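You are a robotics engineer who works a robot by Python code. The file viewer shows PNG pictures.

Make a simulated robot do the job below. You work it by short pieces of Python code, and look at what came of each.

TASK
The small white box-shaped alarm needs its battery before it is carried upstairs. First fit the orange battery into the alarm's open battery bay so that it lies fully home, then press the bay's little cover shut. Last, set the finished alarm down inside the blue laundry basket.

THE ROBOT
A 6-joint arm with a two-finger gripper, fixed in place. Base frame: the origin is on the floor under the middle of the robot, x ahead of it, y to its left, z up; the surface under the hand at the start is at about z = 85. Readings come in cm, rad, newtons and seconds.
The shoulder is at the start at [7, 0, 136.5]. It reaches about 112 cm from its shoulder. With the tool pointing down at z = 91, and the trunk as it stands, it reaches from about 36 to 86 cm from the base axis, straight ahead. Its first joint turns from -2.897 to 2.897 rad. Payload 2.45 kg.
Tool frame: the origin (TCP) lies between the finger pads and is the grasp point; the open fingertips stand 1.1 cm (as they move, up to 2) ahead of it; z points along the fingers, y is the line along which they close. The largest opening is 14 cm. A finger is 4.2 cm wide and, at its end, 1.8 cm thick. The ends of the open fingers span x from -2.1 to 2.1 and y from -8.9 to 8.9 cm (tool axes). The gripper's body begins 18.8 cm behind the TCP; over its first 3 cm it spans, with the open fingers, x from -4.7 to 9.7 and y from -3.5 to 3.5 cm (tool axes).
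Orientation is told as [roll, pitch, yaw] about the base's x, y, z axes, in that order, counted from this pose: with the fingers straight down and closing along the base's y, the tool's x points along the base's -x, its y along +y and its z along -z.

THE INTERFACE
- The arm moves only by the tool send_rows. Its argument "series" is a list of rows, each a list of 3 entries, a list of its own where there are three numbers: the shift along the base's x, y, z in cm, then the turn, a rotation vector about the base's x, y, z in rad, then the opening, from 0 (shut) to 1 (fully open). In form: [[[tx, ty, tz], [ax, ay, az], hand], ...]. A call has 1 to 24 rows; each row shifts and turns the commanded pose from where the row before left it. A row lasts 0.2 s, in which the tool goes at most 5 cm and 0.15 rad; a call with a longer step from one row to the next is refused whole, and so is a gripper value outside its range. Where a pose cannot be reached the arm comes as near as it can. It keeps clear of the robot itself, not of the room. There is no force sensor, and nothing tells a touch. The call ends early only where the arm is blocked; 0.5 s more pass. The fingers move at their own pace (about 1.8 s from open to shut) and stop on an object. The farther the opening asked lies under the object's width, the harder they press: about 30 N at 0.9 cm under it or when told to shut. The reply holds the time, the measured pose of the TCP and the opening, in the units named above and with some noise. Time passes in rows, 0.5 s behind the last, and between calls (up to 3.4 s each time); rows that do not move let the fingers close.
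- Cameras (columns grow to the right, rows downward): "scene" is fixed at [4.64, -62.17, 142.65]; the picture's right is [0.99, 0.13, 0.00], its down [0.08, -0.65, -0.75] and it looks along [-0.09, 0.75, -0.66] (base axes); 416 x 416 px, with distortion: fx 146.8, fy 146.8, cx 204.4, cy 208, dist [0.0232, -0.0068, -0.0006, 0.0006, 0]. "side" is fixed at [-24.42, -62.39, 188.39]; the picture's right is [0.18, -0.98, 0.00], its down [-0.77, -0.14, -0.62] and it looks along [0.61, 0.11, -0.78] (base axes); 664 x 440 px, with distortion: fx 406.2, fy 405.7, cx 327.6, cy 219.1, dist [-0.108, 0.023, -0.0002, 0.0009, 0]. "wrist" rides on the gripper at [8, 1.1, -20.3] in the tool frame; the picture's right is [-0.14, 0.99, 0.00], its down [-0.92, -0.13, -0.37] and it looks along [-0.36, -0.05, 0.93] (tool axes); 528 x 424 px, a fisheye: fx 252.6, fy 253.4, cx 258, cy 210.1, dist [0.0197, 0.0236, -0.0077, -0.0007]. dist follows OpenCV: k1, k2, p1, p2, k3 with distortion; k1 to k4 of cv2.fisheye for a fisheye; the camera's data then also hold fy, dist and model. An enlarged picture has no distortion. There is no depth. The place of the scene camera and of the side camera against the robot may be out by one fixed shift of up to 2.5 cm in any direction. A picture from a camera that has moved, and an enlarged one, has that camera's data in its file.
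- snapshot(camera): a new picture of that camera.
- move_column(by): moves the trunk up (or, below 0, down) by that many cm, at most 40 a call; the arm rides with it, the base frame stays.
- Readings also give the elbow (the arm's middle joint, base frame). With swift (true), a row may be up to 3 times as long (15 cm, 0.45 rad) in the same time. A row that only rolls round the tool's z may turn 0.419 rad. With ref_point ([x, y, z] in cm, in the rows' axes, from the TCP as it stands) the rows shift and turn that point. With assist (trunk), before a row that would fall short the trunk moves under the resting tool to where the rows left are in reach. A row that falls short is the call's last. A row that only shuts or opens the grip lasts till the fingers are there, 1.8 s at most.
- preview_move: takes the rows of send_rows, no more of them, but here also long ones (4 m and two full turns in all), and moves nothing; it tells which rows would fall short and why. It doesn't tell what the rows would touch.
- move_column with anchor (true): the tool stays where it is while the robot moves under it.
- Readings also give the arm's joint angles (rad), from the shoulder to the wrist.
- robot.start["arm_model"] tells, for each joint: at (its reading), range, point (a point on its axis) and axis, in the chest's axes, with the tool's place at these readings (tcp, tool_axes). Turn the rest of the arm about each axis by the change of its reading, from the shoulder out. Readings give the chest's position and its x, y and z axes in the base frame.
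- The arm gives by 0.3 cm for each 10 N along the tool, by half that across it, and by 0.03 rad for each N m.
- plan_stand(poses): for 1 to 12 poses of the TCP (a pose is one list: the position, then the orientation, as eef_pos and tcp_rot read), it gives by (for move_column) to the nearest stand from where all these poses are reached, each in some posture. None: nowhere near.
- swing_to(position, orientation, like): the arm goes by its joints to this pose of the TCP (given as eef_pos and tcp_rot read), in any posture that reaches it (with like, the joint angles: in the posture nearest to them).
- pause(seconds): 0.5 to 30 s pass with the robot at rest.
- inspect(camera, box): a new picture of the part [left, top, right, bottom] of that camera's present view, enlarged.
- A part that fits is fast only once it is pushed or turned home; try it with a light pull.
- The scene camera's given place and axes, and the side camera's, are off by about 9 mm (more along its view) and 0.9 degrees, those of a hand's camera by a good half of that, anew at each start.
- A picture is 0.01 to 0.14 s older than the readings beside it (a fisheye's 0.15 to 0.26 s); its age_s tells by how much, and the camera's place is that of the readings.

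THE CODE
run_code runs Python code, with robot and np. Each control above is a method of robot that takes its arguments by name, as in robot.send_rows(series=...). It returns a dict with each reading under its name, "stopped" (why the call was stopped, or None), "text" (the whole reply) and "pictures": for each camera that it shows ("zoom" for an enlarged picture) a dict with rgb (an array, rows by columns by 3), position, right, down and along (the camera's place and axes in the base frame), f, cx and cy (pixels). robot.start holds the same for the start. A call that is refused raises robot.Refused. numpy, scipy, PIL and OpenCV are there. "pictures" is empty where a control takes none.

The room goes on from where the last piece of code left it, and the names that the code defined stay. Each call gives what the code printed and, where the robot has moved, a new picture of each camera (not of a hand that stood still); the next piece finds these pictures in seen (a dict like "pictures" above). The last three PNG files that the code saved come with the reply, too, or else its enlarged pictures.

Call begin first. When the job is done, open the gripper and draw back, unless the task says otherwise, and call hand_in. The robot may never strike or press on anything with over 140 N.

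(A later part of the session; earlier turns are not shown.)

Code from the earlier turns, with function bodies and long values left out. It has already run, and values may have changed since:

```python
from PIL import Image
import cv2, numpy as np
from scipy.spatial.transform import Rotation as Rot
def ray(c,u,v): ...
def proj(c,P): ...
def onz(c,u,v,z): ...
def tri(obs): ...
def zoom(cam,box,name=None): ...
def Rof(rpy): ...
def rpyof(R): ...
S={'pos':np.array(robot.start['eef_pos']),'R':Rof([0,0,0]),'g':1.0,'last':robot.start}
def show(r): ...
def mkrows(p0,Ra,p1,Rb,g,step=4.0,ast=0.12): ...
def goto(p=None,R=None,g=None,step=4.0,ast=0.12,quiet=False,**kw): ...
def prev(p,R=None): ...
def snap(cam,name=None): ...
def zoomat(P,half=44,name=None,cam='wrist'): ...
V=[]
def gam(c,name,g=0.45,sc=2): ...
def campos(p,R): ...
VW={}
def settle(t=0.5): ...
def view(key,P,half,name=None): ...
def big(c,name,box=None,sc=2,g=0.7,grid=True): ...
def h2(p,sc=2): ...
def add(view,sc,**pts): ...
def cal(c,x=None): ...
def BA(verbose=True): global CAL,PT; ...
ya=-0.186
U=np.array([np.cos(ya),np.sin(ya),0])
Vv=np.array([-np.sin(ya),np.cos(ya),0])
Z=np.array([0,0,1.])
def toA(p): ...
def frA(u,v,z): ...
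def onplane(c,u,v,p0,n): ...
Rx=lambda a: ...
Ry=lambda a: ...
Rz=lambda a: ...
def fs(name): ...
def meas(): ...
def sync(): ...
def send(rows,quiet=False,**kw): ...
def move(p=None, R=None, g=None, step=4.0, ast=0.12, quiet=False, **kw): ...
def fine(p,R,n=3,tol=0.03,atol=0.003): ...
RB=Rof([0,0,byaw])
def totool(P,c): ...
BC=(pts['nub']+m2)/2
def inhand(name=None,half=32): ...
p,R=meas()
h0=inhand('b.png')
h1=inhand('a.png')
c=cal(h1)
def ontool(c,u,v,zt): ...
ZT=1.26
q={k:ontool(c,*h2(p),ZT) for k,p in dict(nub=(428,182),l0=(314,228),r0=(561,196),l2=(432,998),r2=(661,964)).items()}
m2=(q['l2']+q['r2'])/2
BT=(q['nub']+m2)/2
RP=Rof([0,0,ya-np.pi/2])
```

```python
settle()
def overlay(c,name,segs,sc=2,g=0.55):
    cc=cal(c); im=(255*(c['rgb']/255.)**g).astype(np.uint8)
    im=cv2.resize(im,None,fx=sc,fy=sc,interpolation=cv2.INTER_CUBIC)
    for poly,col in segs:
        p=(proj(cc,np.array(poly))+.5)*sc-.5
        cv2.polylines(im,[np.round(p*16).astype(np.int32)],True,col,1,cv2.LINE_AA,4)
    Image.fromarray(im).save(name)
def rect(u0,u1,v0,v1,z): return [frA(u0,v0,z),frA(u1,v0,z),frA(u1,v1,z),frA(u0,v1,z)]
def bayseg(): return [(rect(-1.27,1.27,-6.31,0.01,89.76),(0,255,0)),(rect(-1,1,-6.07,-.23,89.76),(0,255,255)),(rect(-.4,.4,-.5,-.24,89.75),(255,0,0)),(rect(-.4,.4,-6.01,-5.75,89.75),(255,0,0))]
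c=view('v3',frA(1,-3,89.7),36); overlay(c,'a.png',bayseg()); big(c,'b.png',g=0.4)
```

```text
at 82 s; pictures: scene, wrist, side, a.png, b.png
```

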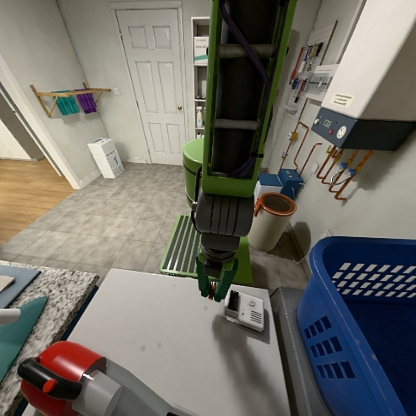

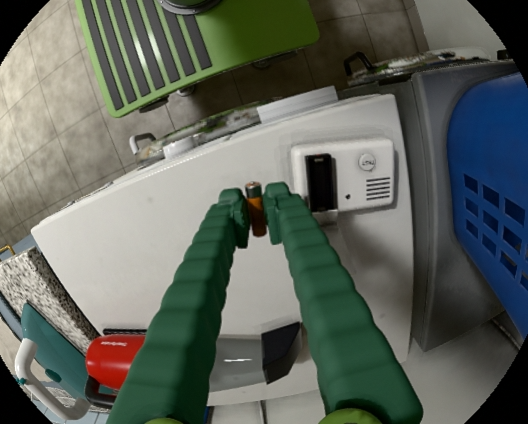

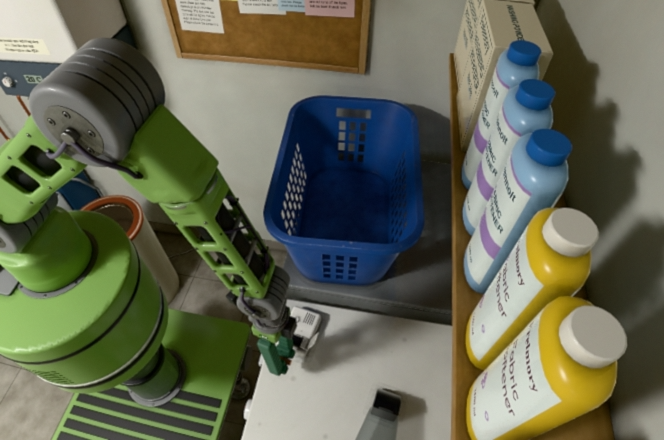

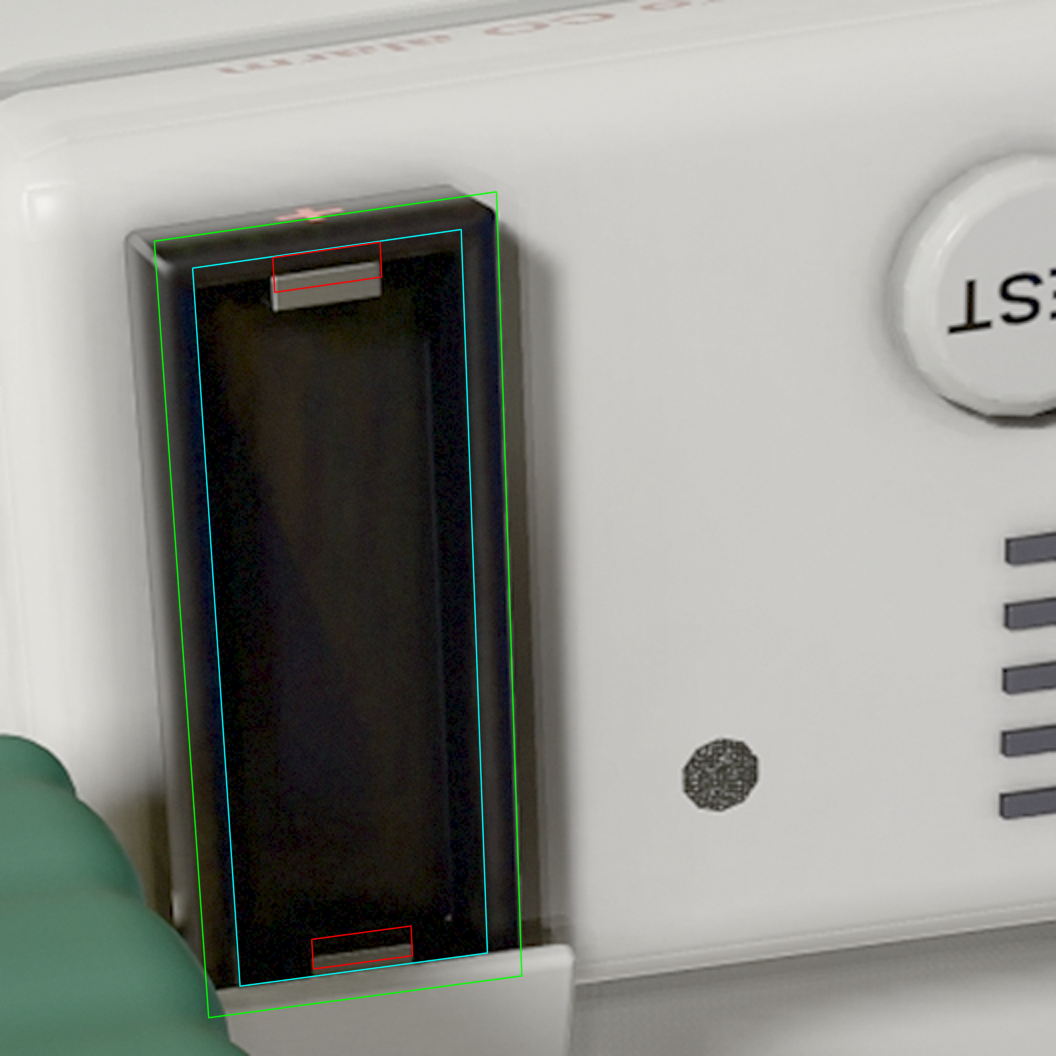

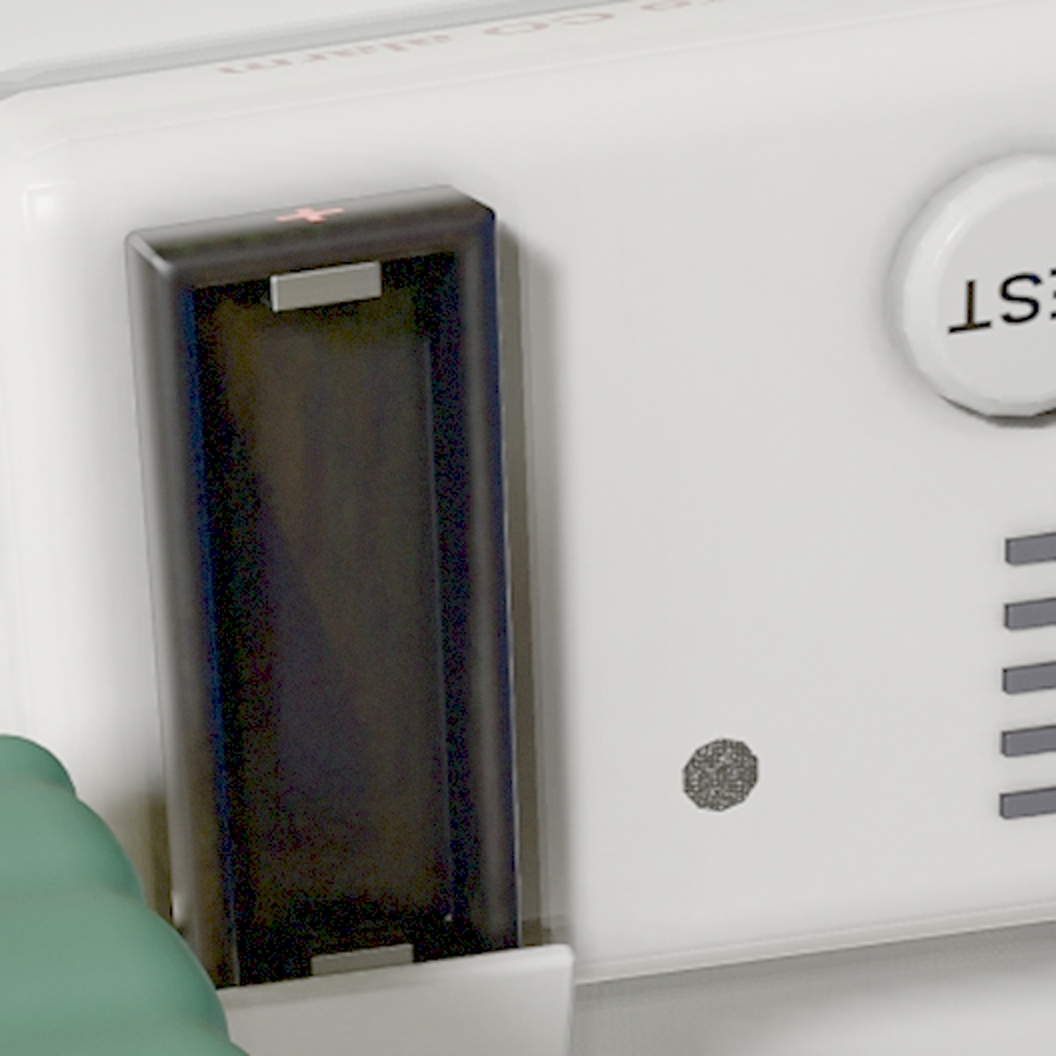

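```python
def tcp_for(bc,R): return np.array(bc)-R@BT
move(tcp_for(frA(0,-2.8,93.2),RP),RP,step=1.0)
move(tcp_for(frA(0,-2.9,91.7),RP),RP,step=0.4)
settle(); show(S['last'])
p,R=meas(); print('battery',toA(p+R@BT))
c=view('p0',frA(0,-2.6,90.5),36); overlay(c,'a.png',bayseg())
zoom('side',[265,300,335,370],'b.png')
```

```text
t 83.6 pos [11.95, -47.35, 94.39] rot [0.0, 0.003, -1.76] w 1.36 stopped None q [1.464, 0.815, 0.0, 2.039, 0.002, 0.29, 0.293] elbow [10.34, -32.89, 162.23] trunk [-17.5, 5.5]
t 84.7 pos [11.91, -47.71, 92.97] rot [0.002, -0.006, -1.76] w 1.36 stopped None q [1.471, 0.848, 0.0, 2.03, 0.01, 0.258, 0.278] elbow [10.47, -33.16, 160.85] trunk [-17.5, 5.5]
t 85.2 pos [11.89, -47.69, 93.02] rot [0.004, -0.006, -1.76] w 1.36 stopped None q [1.471, 0.846, 0.0, 2.03, 0.01, 0.258, 0.278] elbow [10.46, -33.44, 160.99] trunk [-17.5, 5.5]
battery [ 0.036 -2.972 91.76 ]
at 85 s; pictures: scene, wrist, side, a.png, b.png
```

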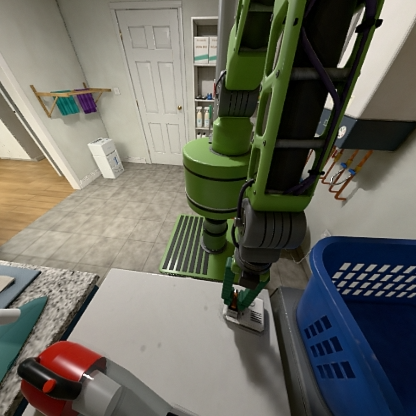

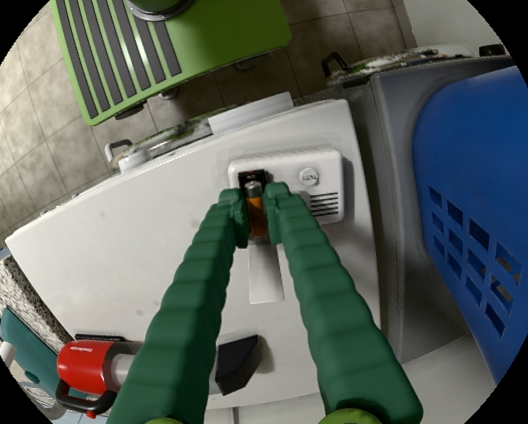

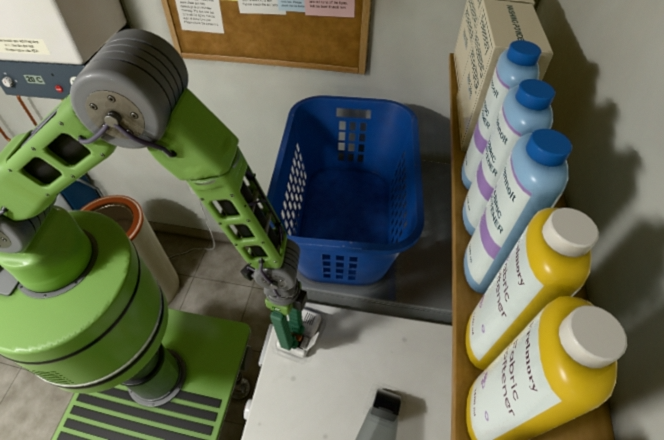

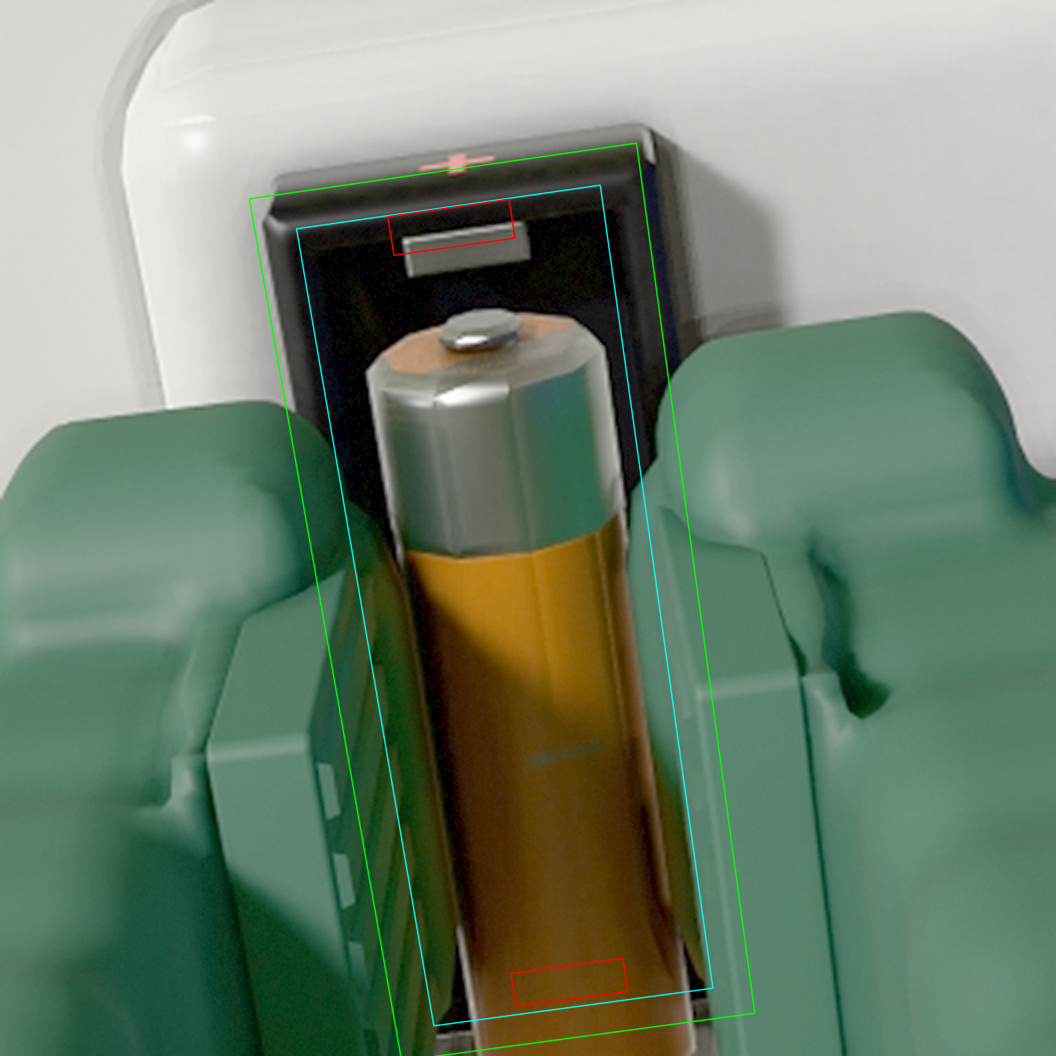

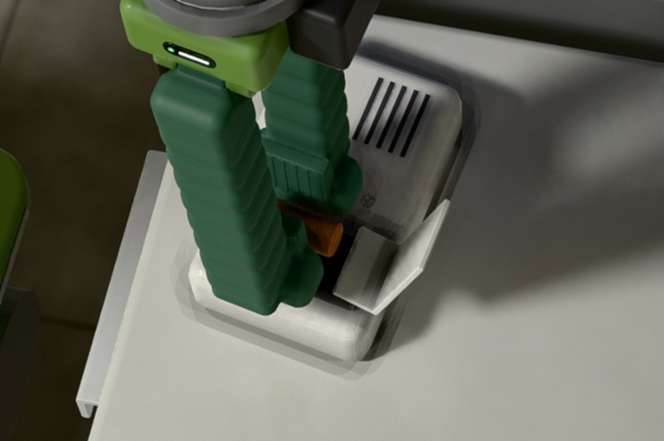

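```python
c=cal(VW['p0'])
D=toA((onz(c,*h2((409,277)),89.75)+onz(c,*h2((530,259)),89.75))/2)-np.array([0,-0.5,89.75]); print('D',D)
nubT=ontool(c,*h2((479,325)),ZT); print('nub in tool',nubT)
move(tcp_for(frA(D[0],-3.03+D[1],91.2),RP),RP,step=0.2); settle()
p,R=meas(); print('battery',toA(p+R@BT)-D)
move(tcp_for(frA(D[0],-3.05+D[1],90.75),RP),RP,step=0.2); settle()
p,R=meas(); print('battery',toA(p+R@BT)-D)
c=view('p1',frA(0,-2.6,90.5),36); overlay(c,'a.png',bayseg())
zoom('side',[265,300,335,370],'b.png')
```

```text
D [ 0.079 -0.159  0.   ]
nub in tool [2.471 0.077 1.26 ]
t 86.4 pos [11.71, -48.02, 92.51] rot [0.002, 0.002, -1.75] w 1.36 stopped None q [1.473, 0.866, 0.0, 2.009, 0.009, 0.271, 0.269] elbow [10.44, -33.96, 160.33] trunk [-17.5, 5.5]
battery [-0.152 -3.16  91.25 ]
t 88.0 pos [12.06, -47.83, 91.97] rot [-0.004, 0.002, -1.759] w 1.36 stopped None q [1.463, 0.876, 0.0, 2.005, -0.01, 0.264, 0.305] elbow [10.91, -34.18, 160.06] trunk [-17.5, 5.5]
battery [ 0.142 -2.922 90.72 ]
at 88 s; pictures: scene, wrist, side, a.png, b.png
```

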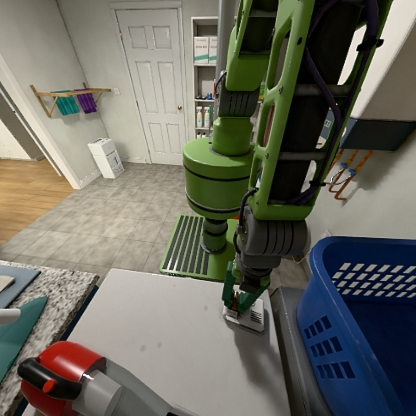

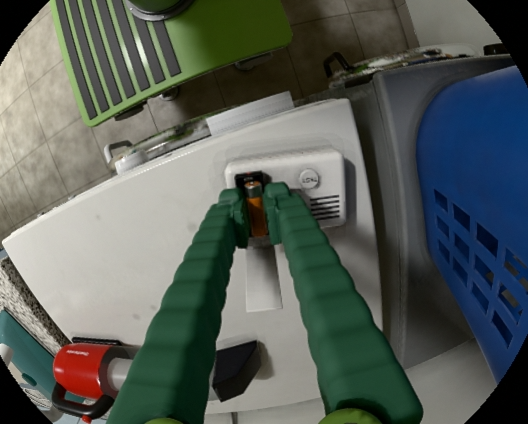

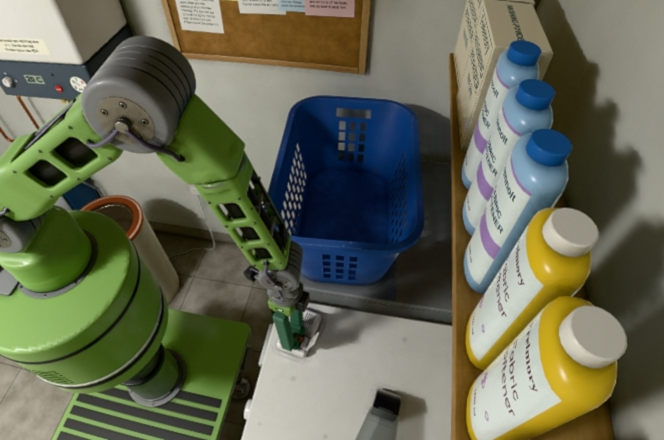

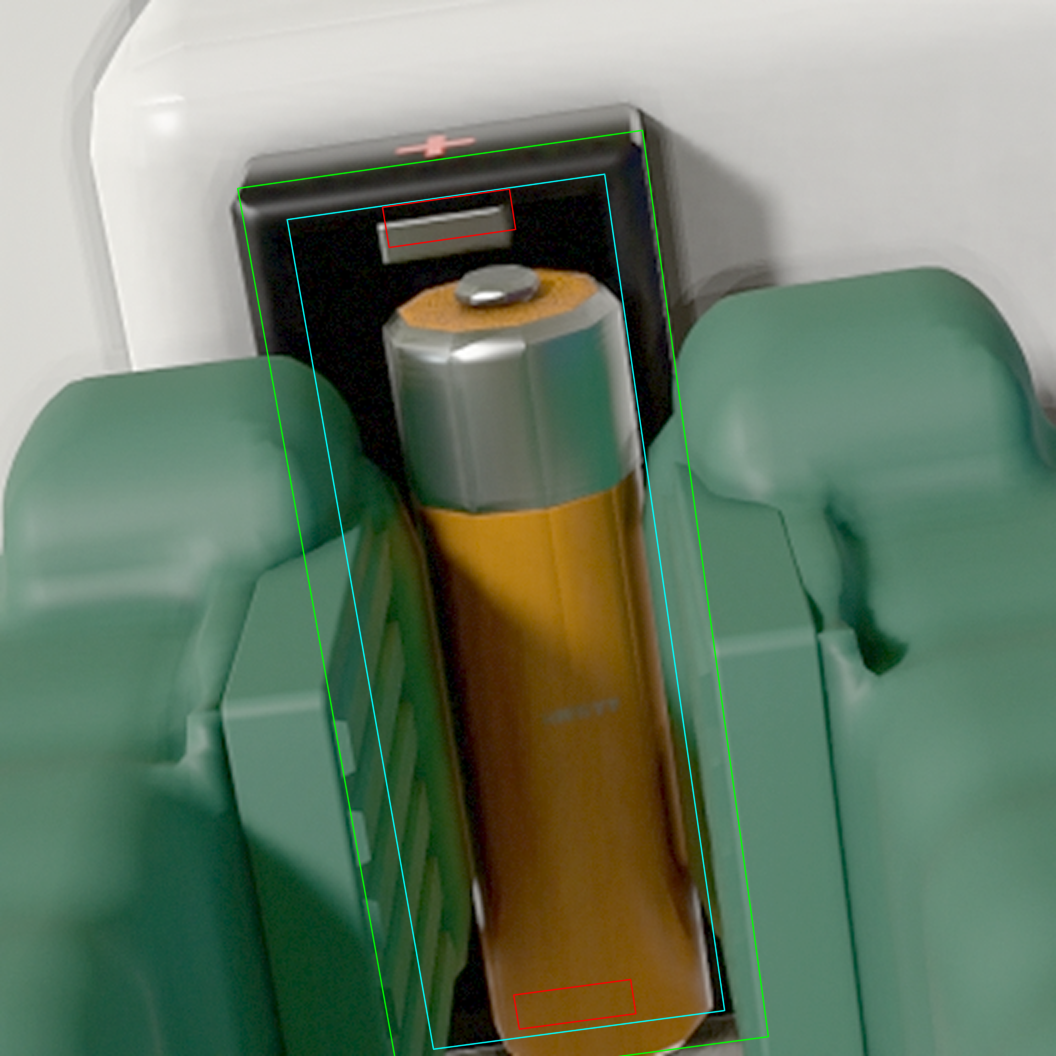

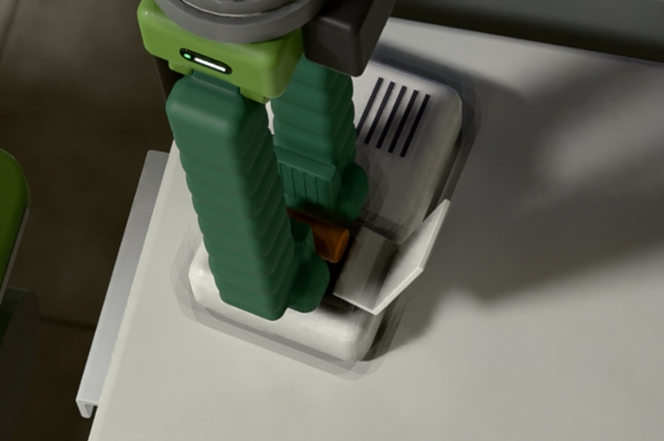

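```python
def contact_auto(c):
    cc=cal(c); e=proj(cc,frA(0,-0.5,89.75))[0]
    g=cv2.GaussianBlur(c['rgb'].astype(np.float32).mean(2),(0,0),0.7)
    # rectify to the rim plane
    us=np.arange(-0.85,0.851,0.01); vs=np.arange(-0.15,-0.95,-0.01)
    P=np.array([frA(u,v,89.75) for v in vs for u in us]); uv=proj(cc,P).astype(np.float32).reshape(len(vs),len(us),2)
    im=cv2.remap(g,uv[...,0],uv[...,1],cv2.INTER_LINEAR)
    im=np.sqrt(np.minimum(im,60))
    T=-np.ones((32,96),np.float32)*1.0; T[4:28,8:88]=1
    m=cv2.matchTemplate(im,T,cv2.TM_CCOEFF_NORMED); j,i=np.unravel_index(m.argmax(),m.shape)
    return np.array([us[i]+0.475, vs[j]-0.155+0.375,0]),m.max()
c=VW['p1']; cc=cal(c)
print(toA((onz(cc,*h2((384,264)),89.75)+onz(cc,*h2((511,246)),89.75))/2)-np.array([0,-0.5,89.75]), contact_auto(c), contact_auto(VW['p0']))
print('nub in tool',ontool(cc,*h2((497,281)),ZT))
def rel(name=None):
    settle(); c=view('p',frA(0,-2.6,90.5),36); D,s=contact_auto(c)
    # battery is fixed in the camera frame
    M=np.stack([c['right'],c['down'],c['along']],1)
    b=toA(c['position']+M@BCAM)-D
    print('battery rel',b,'score',round(float(s),2),'D',D[:2],S['last']['eef_pos'],S['last']['tcp_rot'],S['last']['width'])
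    if name: overlay(c,name,bayseg())
    return b
M=np.stack([h1['right'],h1['down'],h1['along']],1); BCAM=M.T@(h1['tp']+h1['tR']@BT-h1['position'])
def shift(du,dv,dz,n=1): 
    d=du*U+dv*Vv+dz*Z
    return send([[(d/n).tolist(),[0,0,0],S['g']]]*n+[[[0,0,0],[0,0,0],S['g']]],quiet=True)
b=rel()
shift(-0.12,-0.06,0); b=rel('a.png')
```

```text
[-0.044 -0.104  0.   ] (array([-0.055, -0.08 ,  0.   ]), np.float32(0.87901306)) (array([ 0.065, -0.14 ,  0.   ]), np.float32(0.8709612))
nub in tool [2.53  0.009 1.26 ]
battery rel [ 0.316 -2.976 90.77 ] score 0.87 D [-0.055 -0.08 ] [12.06, -47.84, 91.98] [-0.004, 0.0, -1.759] 1.36
battery rel [ 0.217 -3.032 90.608] score 0.88 D [-0.075  0.01 ] [11.96, -47.74, 91.93] [-0.004, 0.002, -1.759] 1.36
at 90 s; pictures: scene, wrist, side, a.png
```

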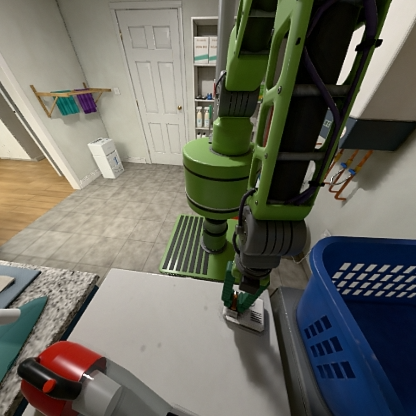

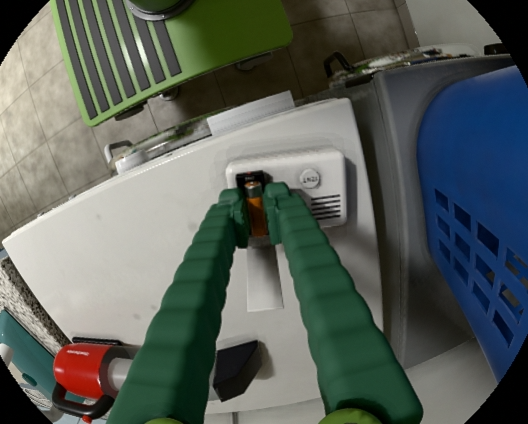

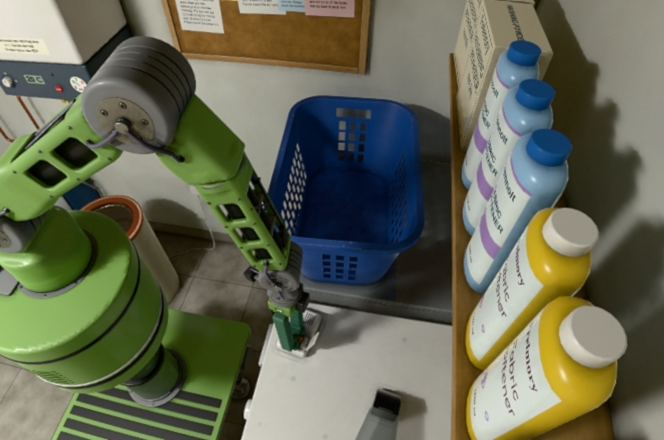

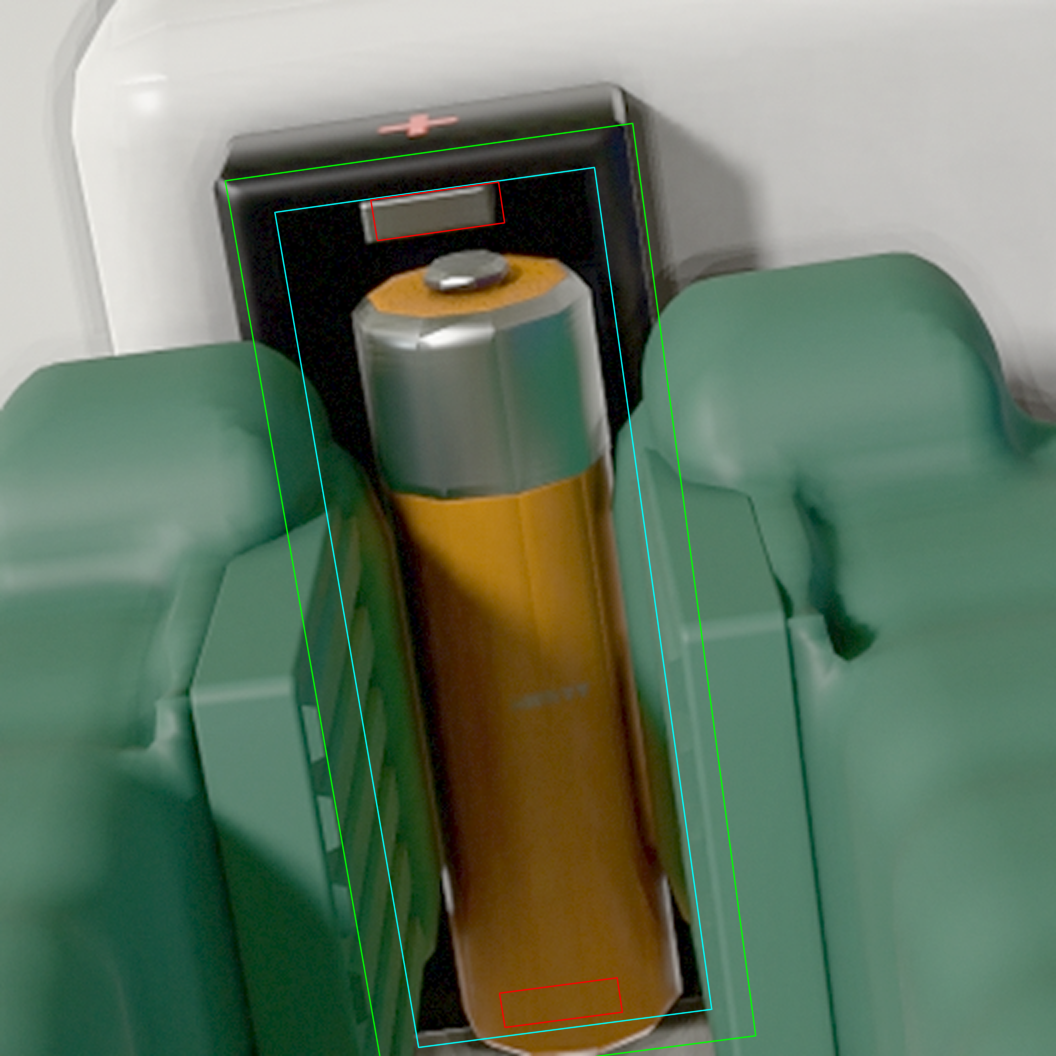

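```python
shift(-0.15,-0.03,0); b=rel()
if abs(b[0])>0.08: shift(-0.7*b[0],0,0); b=rel()
shift(0,0,-0.1); b=rel('a.png')
zoom('side',[265,300,335,370],'b.png')
```

```text
battery rel [ 0.019 -3.095 90.593] score 0.88 D [ 0.045 -0.14 ] [11.81, -47.99, 91.94] [-0.004, 0.002, -1.759] 1.36
battery rel [ 0.076 -3.143 90.68 ] score 0.87 D [ 0.035 -0.19 ] [11.94, -47.92, 91.78] [-0.004, 0.002, -1.759] 1.36
at 92 s; pictures: scene, wrist, side, a.png, b.png
```

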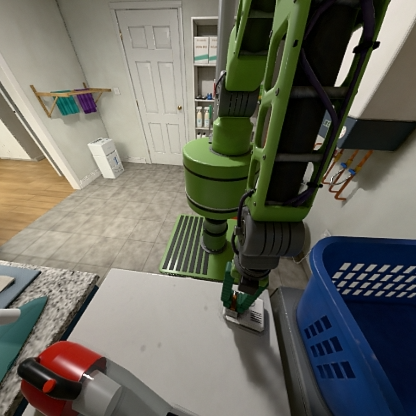

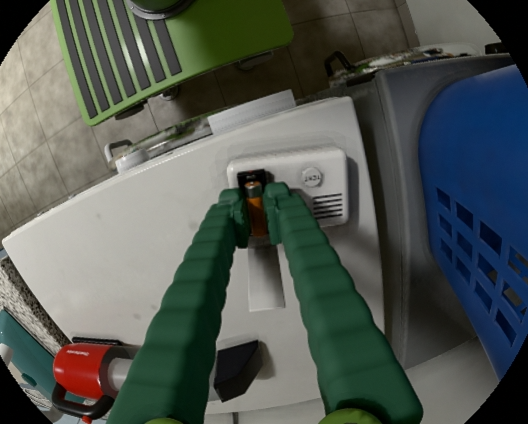

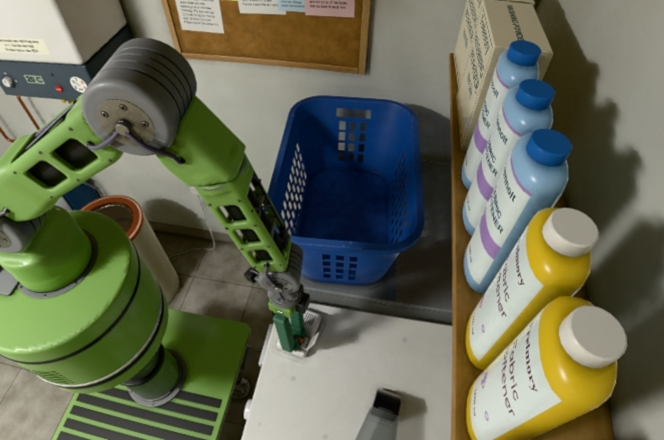

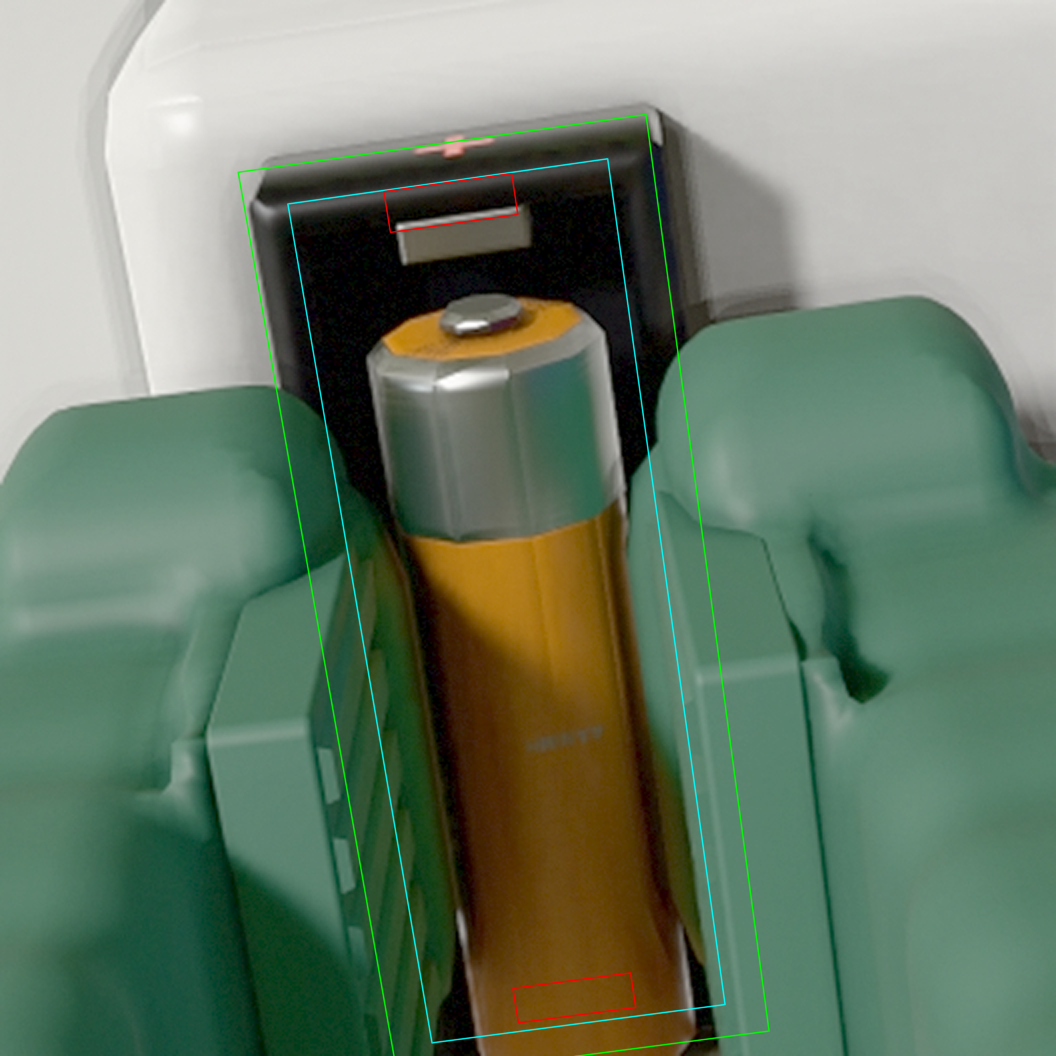

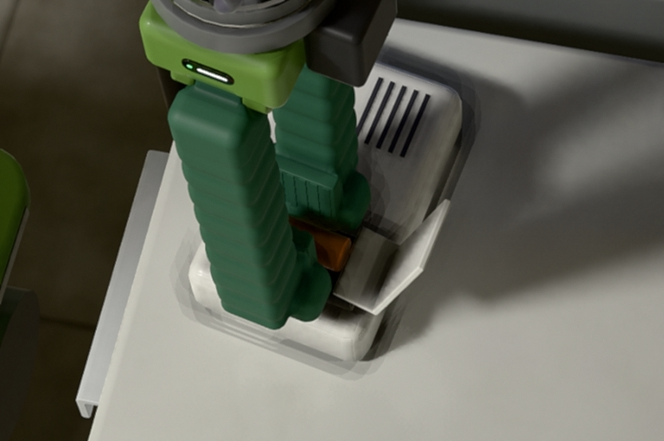

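```python
shift(0,0.03,-0.1); b=rel()
if abs(b[0])<0.15 and -3.17<b[1]<-3.0:
    send([[[0,0,0],[0,0,0],1.75/14]]*3); show(settle(1.0))
c=view('p',frA(0,-2.6,90.5),36); big(c,'a.png',g=0.55)
zoom('side',[265,300,335,370],'b.png')
```

```text
battery rel [ 0.078 -3.143 90.68 ] score 0.87 D [ 0.045 -0.2  ] [11.94, -47.93, 91.78] [-0.004, 0.002, -1.759] 1.36
t 93.9 pos [11.73, -47.93, 91.75] rot [-0.004, 0.002, -1.759] w 1.74 stopped None q [1.47, 0.881, 0.0, 2.004, -0.01, 0.26, 0.3] elbow [10.38, -34.1, 159.8] trunk [-17.5, 5.5]
t 94.9 pos [11.73, -47.93, 91.74] rot [-0.004, 0.002, -1.759] w 1.74 stopped None q [1.47, 0.881, 0.0, 2.004, -0.01, 0.26, 0.3] elbow [10.38, -34.1, 159.8] trunk [-17.5, 5.5]
at 95 s; pictures: scene, wrist, side, a.png, b.png
```

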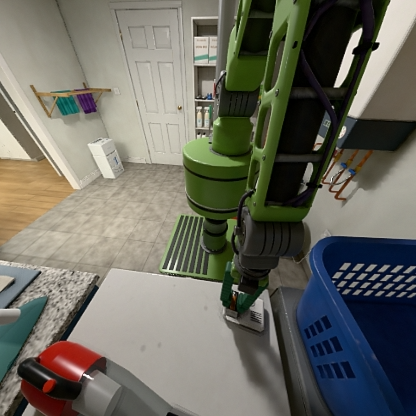

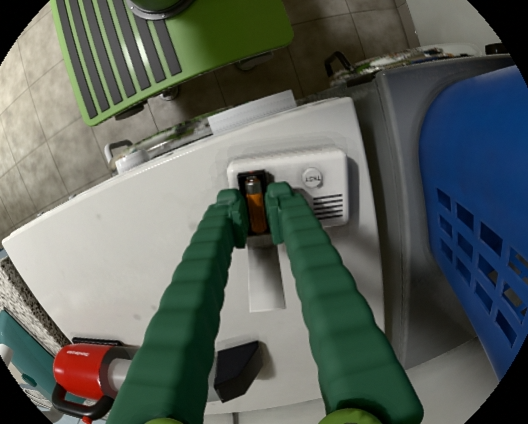

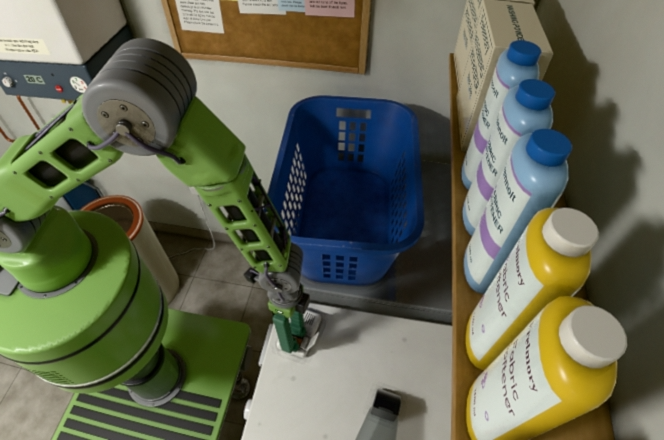

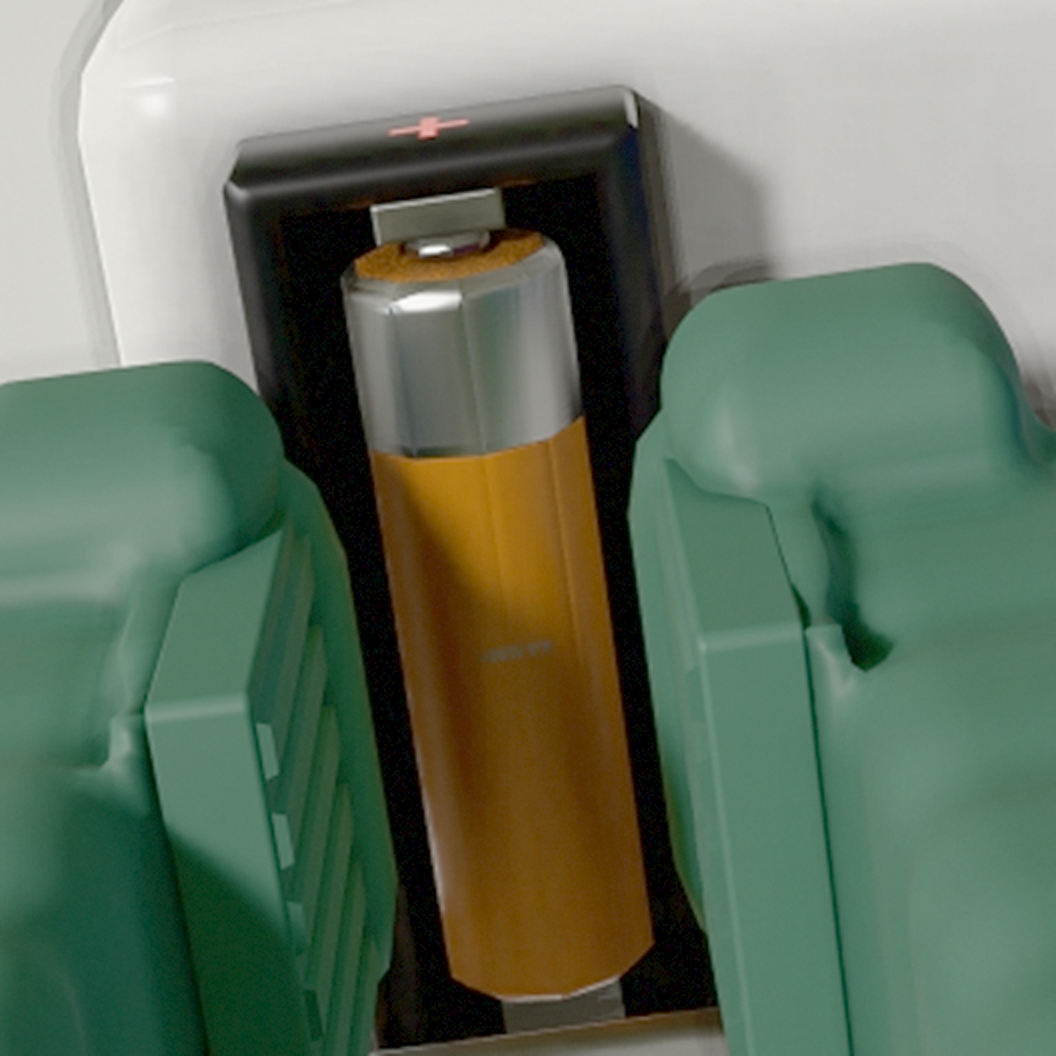

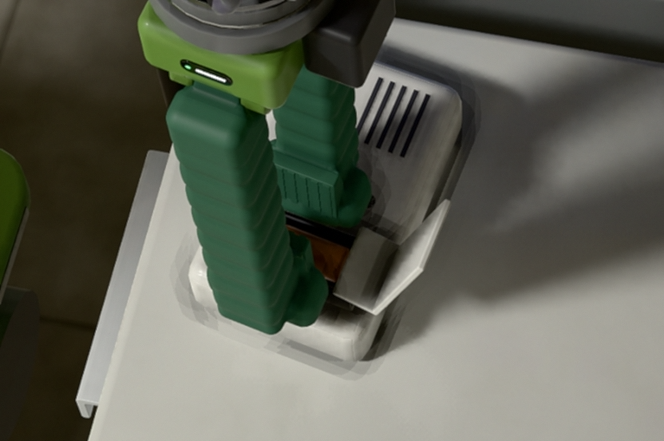

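```python
shift(0,0.1,1.0,2); shift(0,0.5,3,3)
move([8,-45,101],g=0.6)
move([3,-47,103],Rof([0,0,-0.15]),g=1.0)
move([3,-48,94],Rof([0,-0.8,-0.15]))
settle(); settle()
c=view('s0',[12,-49,90],40); overlay(c,'a.png',bayseg(),g=0.6)
```

```text
t 98.3 pos [8.16, -44.67, 100.72] rot [-0.004, 0.0, -1.759] w 8.44 stopped None q [1.545, 0.639, 0.0, 2.155, -0.005, 0.349, 0.22] elbow [7.77, -28.08, 167.46] trunk [-17.5, 5.5]
t 101.5 pos [2.93, -47.28, 103.22] rot [0.001, 0.003, -0.147] w 14.0 stopped None q [1.655, 0.616, 0.0, 2.08, -0.009, 0.445, -1.501] elbow [4.51, -27.18, 167.9] trunk [-17.5, 5.5]
t 103.3 pos [2.89, -48.01, 94.1] rot [0.0, -0.806, -0.151] w 14.0 stopped None q [2.114, 1.084, 0.0, 1.806, 0.988, 0.925, -2.85] elbow [-12.96, -33.29, 152.55] trunk [-17.5, 5.5]
at 104 s; pictures: scene, wrist, side, a.png
```

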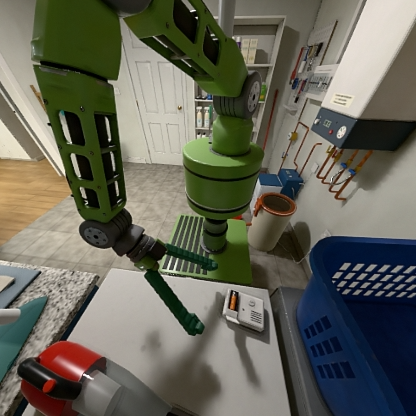

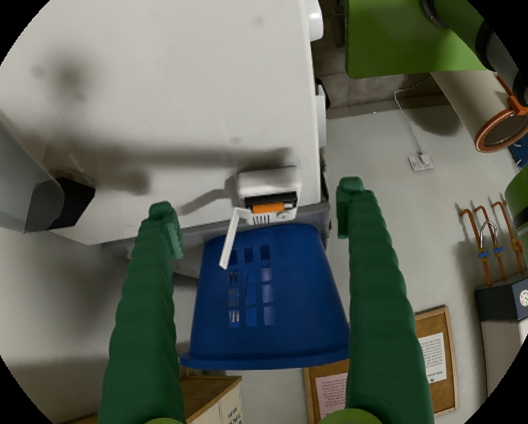

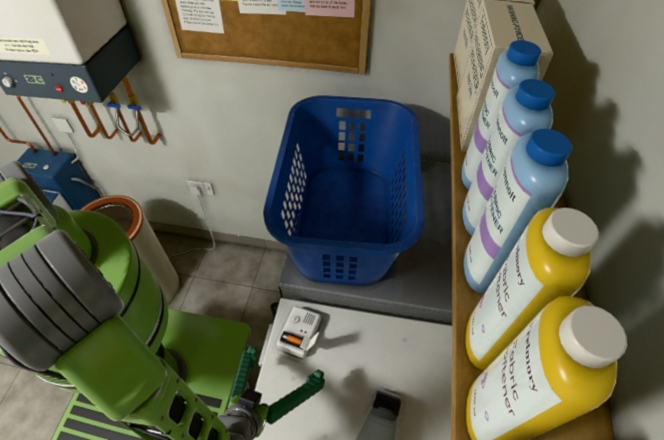

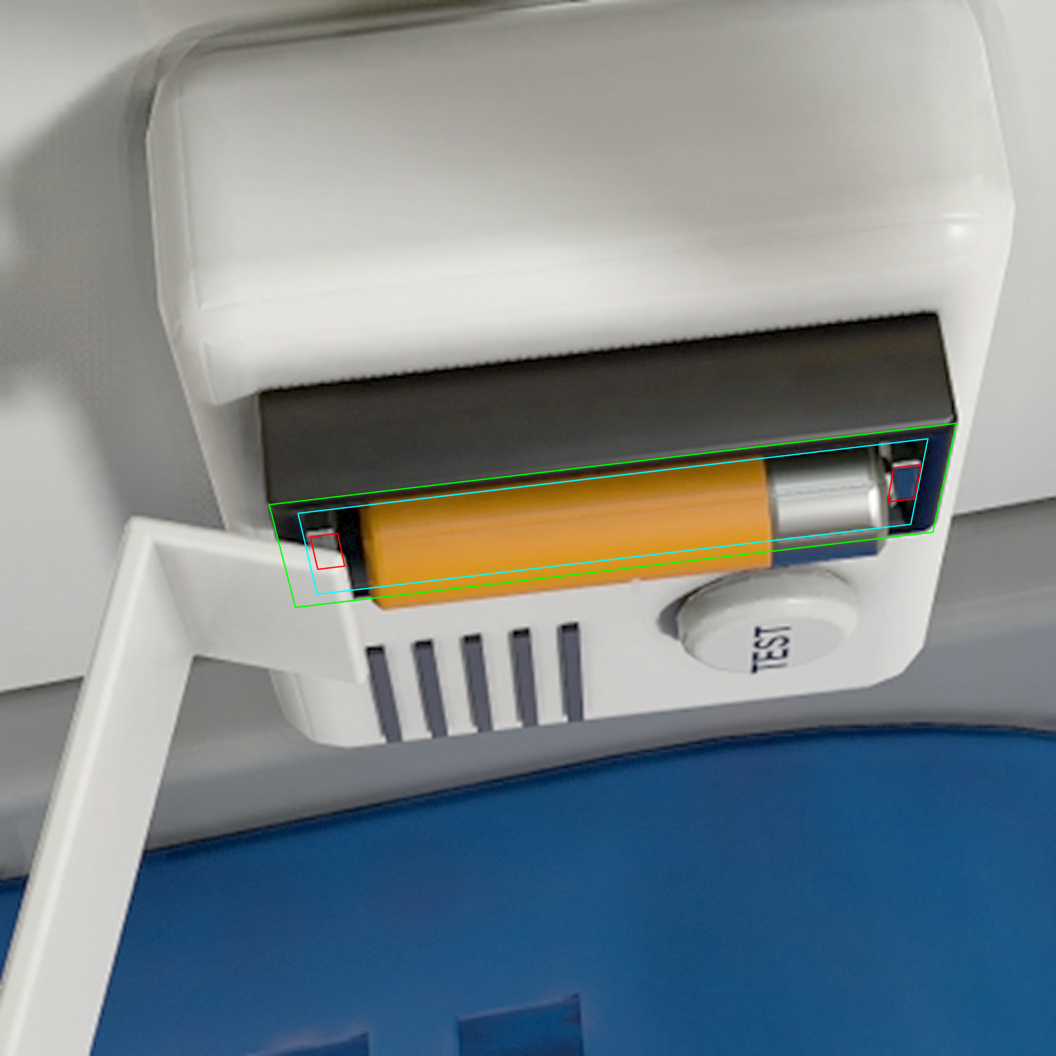

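```python
def batz(c,px,u0=0.05,r=0.7):
    o,d=ray(cal(c),*h2(px)); o=toA(o); d=np.array([d@U,d@Vv,d[2]])
    t=(u0-o[0])/d[0]; P=o+t*d
    return P[1], P[2]-r*np.hypot(d[0],d[2])/abs(d[0])
c=VW['s0']
print(batz(c,(400,607)),batz(c,(860,557)))
cc=cal(c); print('rim',[toA(onplane(cc,*h2(p),frA(-1.27,0,0),U)) for p in [(268,503),(955,419)]])
print('floor from v3',toA(onplane(cal(VW['v3']),*h2((440,600)),frA(1.0,0,0),U)),'from v0',toA(onplane(cal(V[1]),*h2((600,617)),frA(1.0,0,0),U)))
move([3,-47,103],Rof([0,0,-0.15]))
move([8,-45,101],RP,g=0.0)
move(frA(0.0,-3.0,94.5),RP,step=2)
move(frA(0.0,-3.05,92.8),RP,step=0.6); settle()
c=view('p',frA(0,-2.6,90.5),36); overlay(c,'a.png',bayseg()); print(toA(meas()[0]),contact_auto(c))
zoom('side',[265,300,335,370],'b.png')
```

```text
(np.float64(-5.24986586921119), np.float64(89.63030121388206)) (np.float64(-0.8896447587898493), np.float64(89.67370202171801))
rim [array([-1.27 , -6.315, 89.748]), array([-1.27 ,  0.007, 89.721])]
floor from v3 [ 1.    -3.379 88.753] from v0 [ 1.    -3.372 88.652]
t 106.1 pos [3.02, -47.04, 103.02] rot [-0.007, -0.002, -0.151] w 14.0 stopped None q [1.655, 0.616, 0.0, 2.093, 0.002, 0.429, -1.504] elbow [4.51, -27.34, 167.99] trunk [-17.5, 5.5]
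t 109.3 pos [8.2, -44.95, 100.98] rot [0.006, 0.002, -1.759] w 0.0 stopped None q [1.55, 0.635, 0.0, 2.154, 0.016, 0.353, 0.195] elbow [7.56, -28.13, 167.45] trunk [-17.5, 5.5]
t 110.5 pos [11.63, -47.62, 94.35] rot [0.005, 0.003, -1.757] w 0.0 stopped None q [1.477, 0.817, 0.0, 2.03, 0.016, 0.297, 0.265] elbow [10.33, -32.81, 161.93] trunk [-17.5, 5.5]
t 111.4 pos [11.89, -47.7, 92.86] rot [-0.006, 0.002, -1.758] w 0.0 stopped None q [1.466, 0.853, 0.0, 2.016, -0.016, 0.274, 0.305] elbow [10.63, -33.88, 160.66] trunk [-17.5, 5.5]
[ 0.08  -2.955 92.88 ] (array([-0.005, -0.17 ,  0.   ]), np.float32(0.8187262))
at 112 s; pictures: scene, wrist, side, a.png, b.png
```

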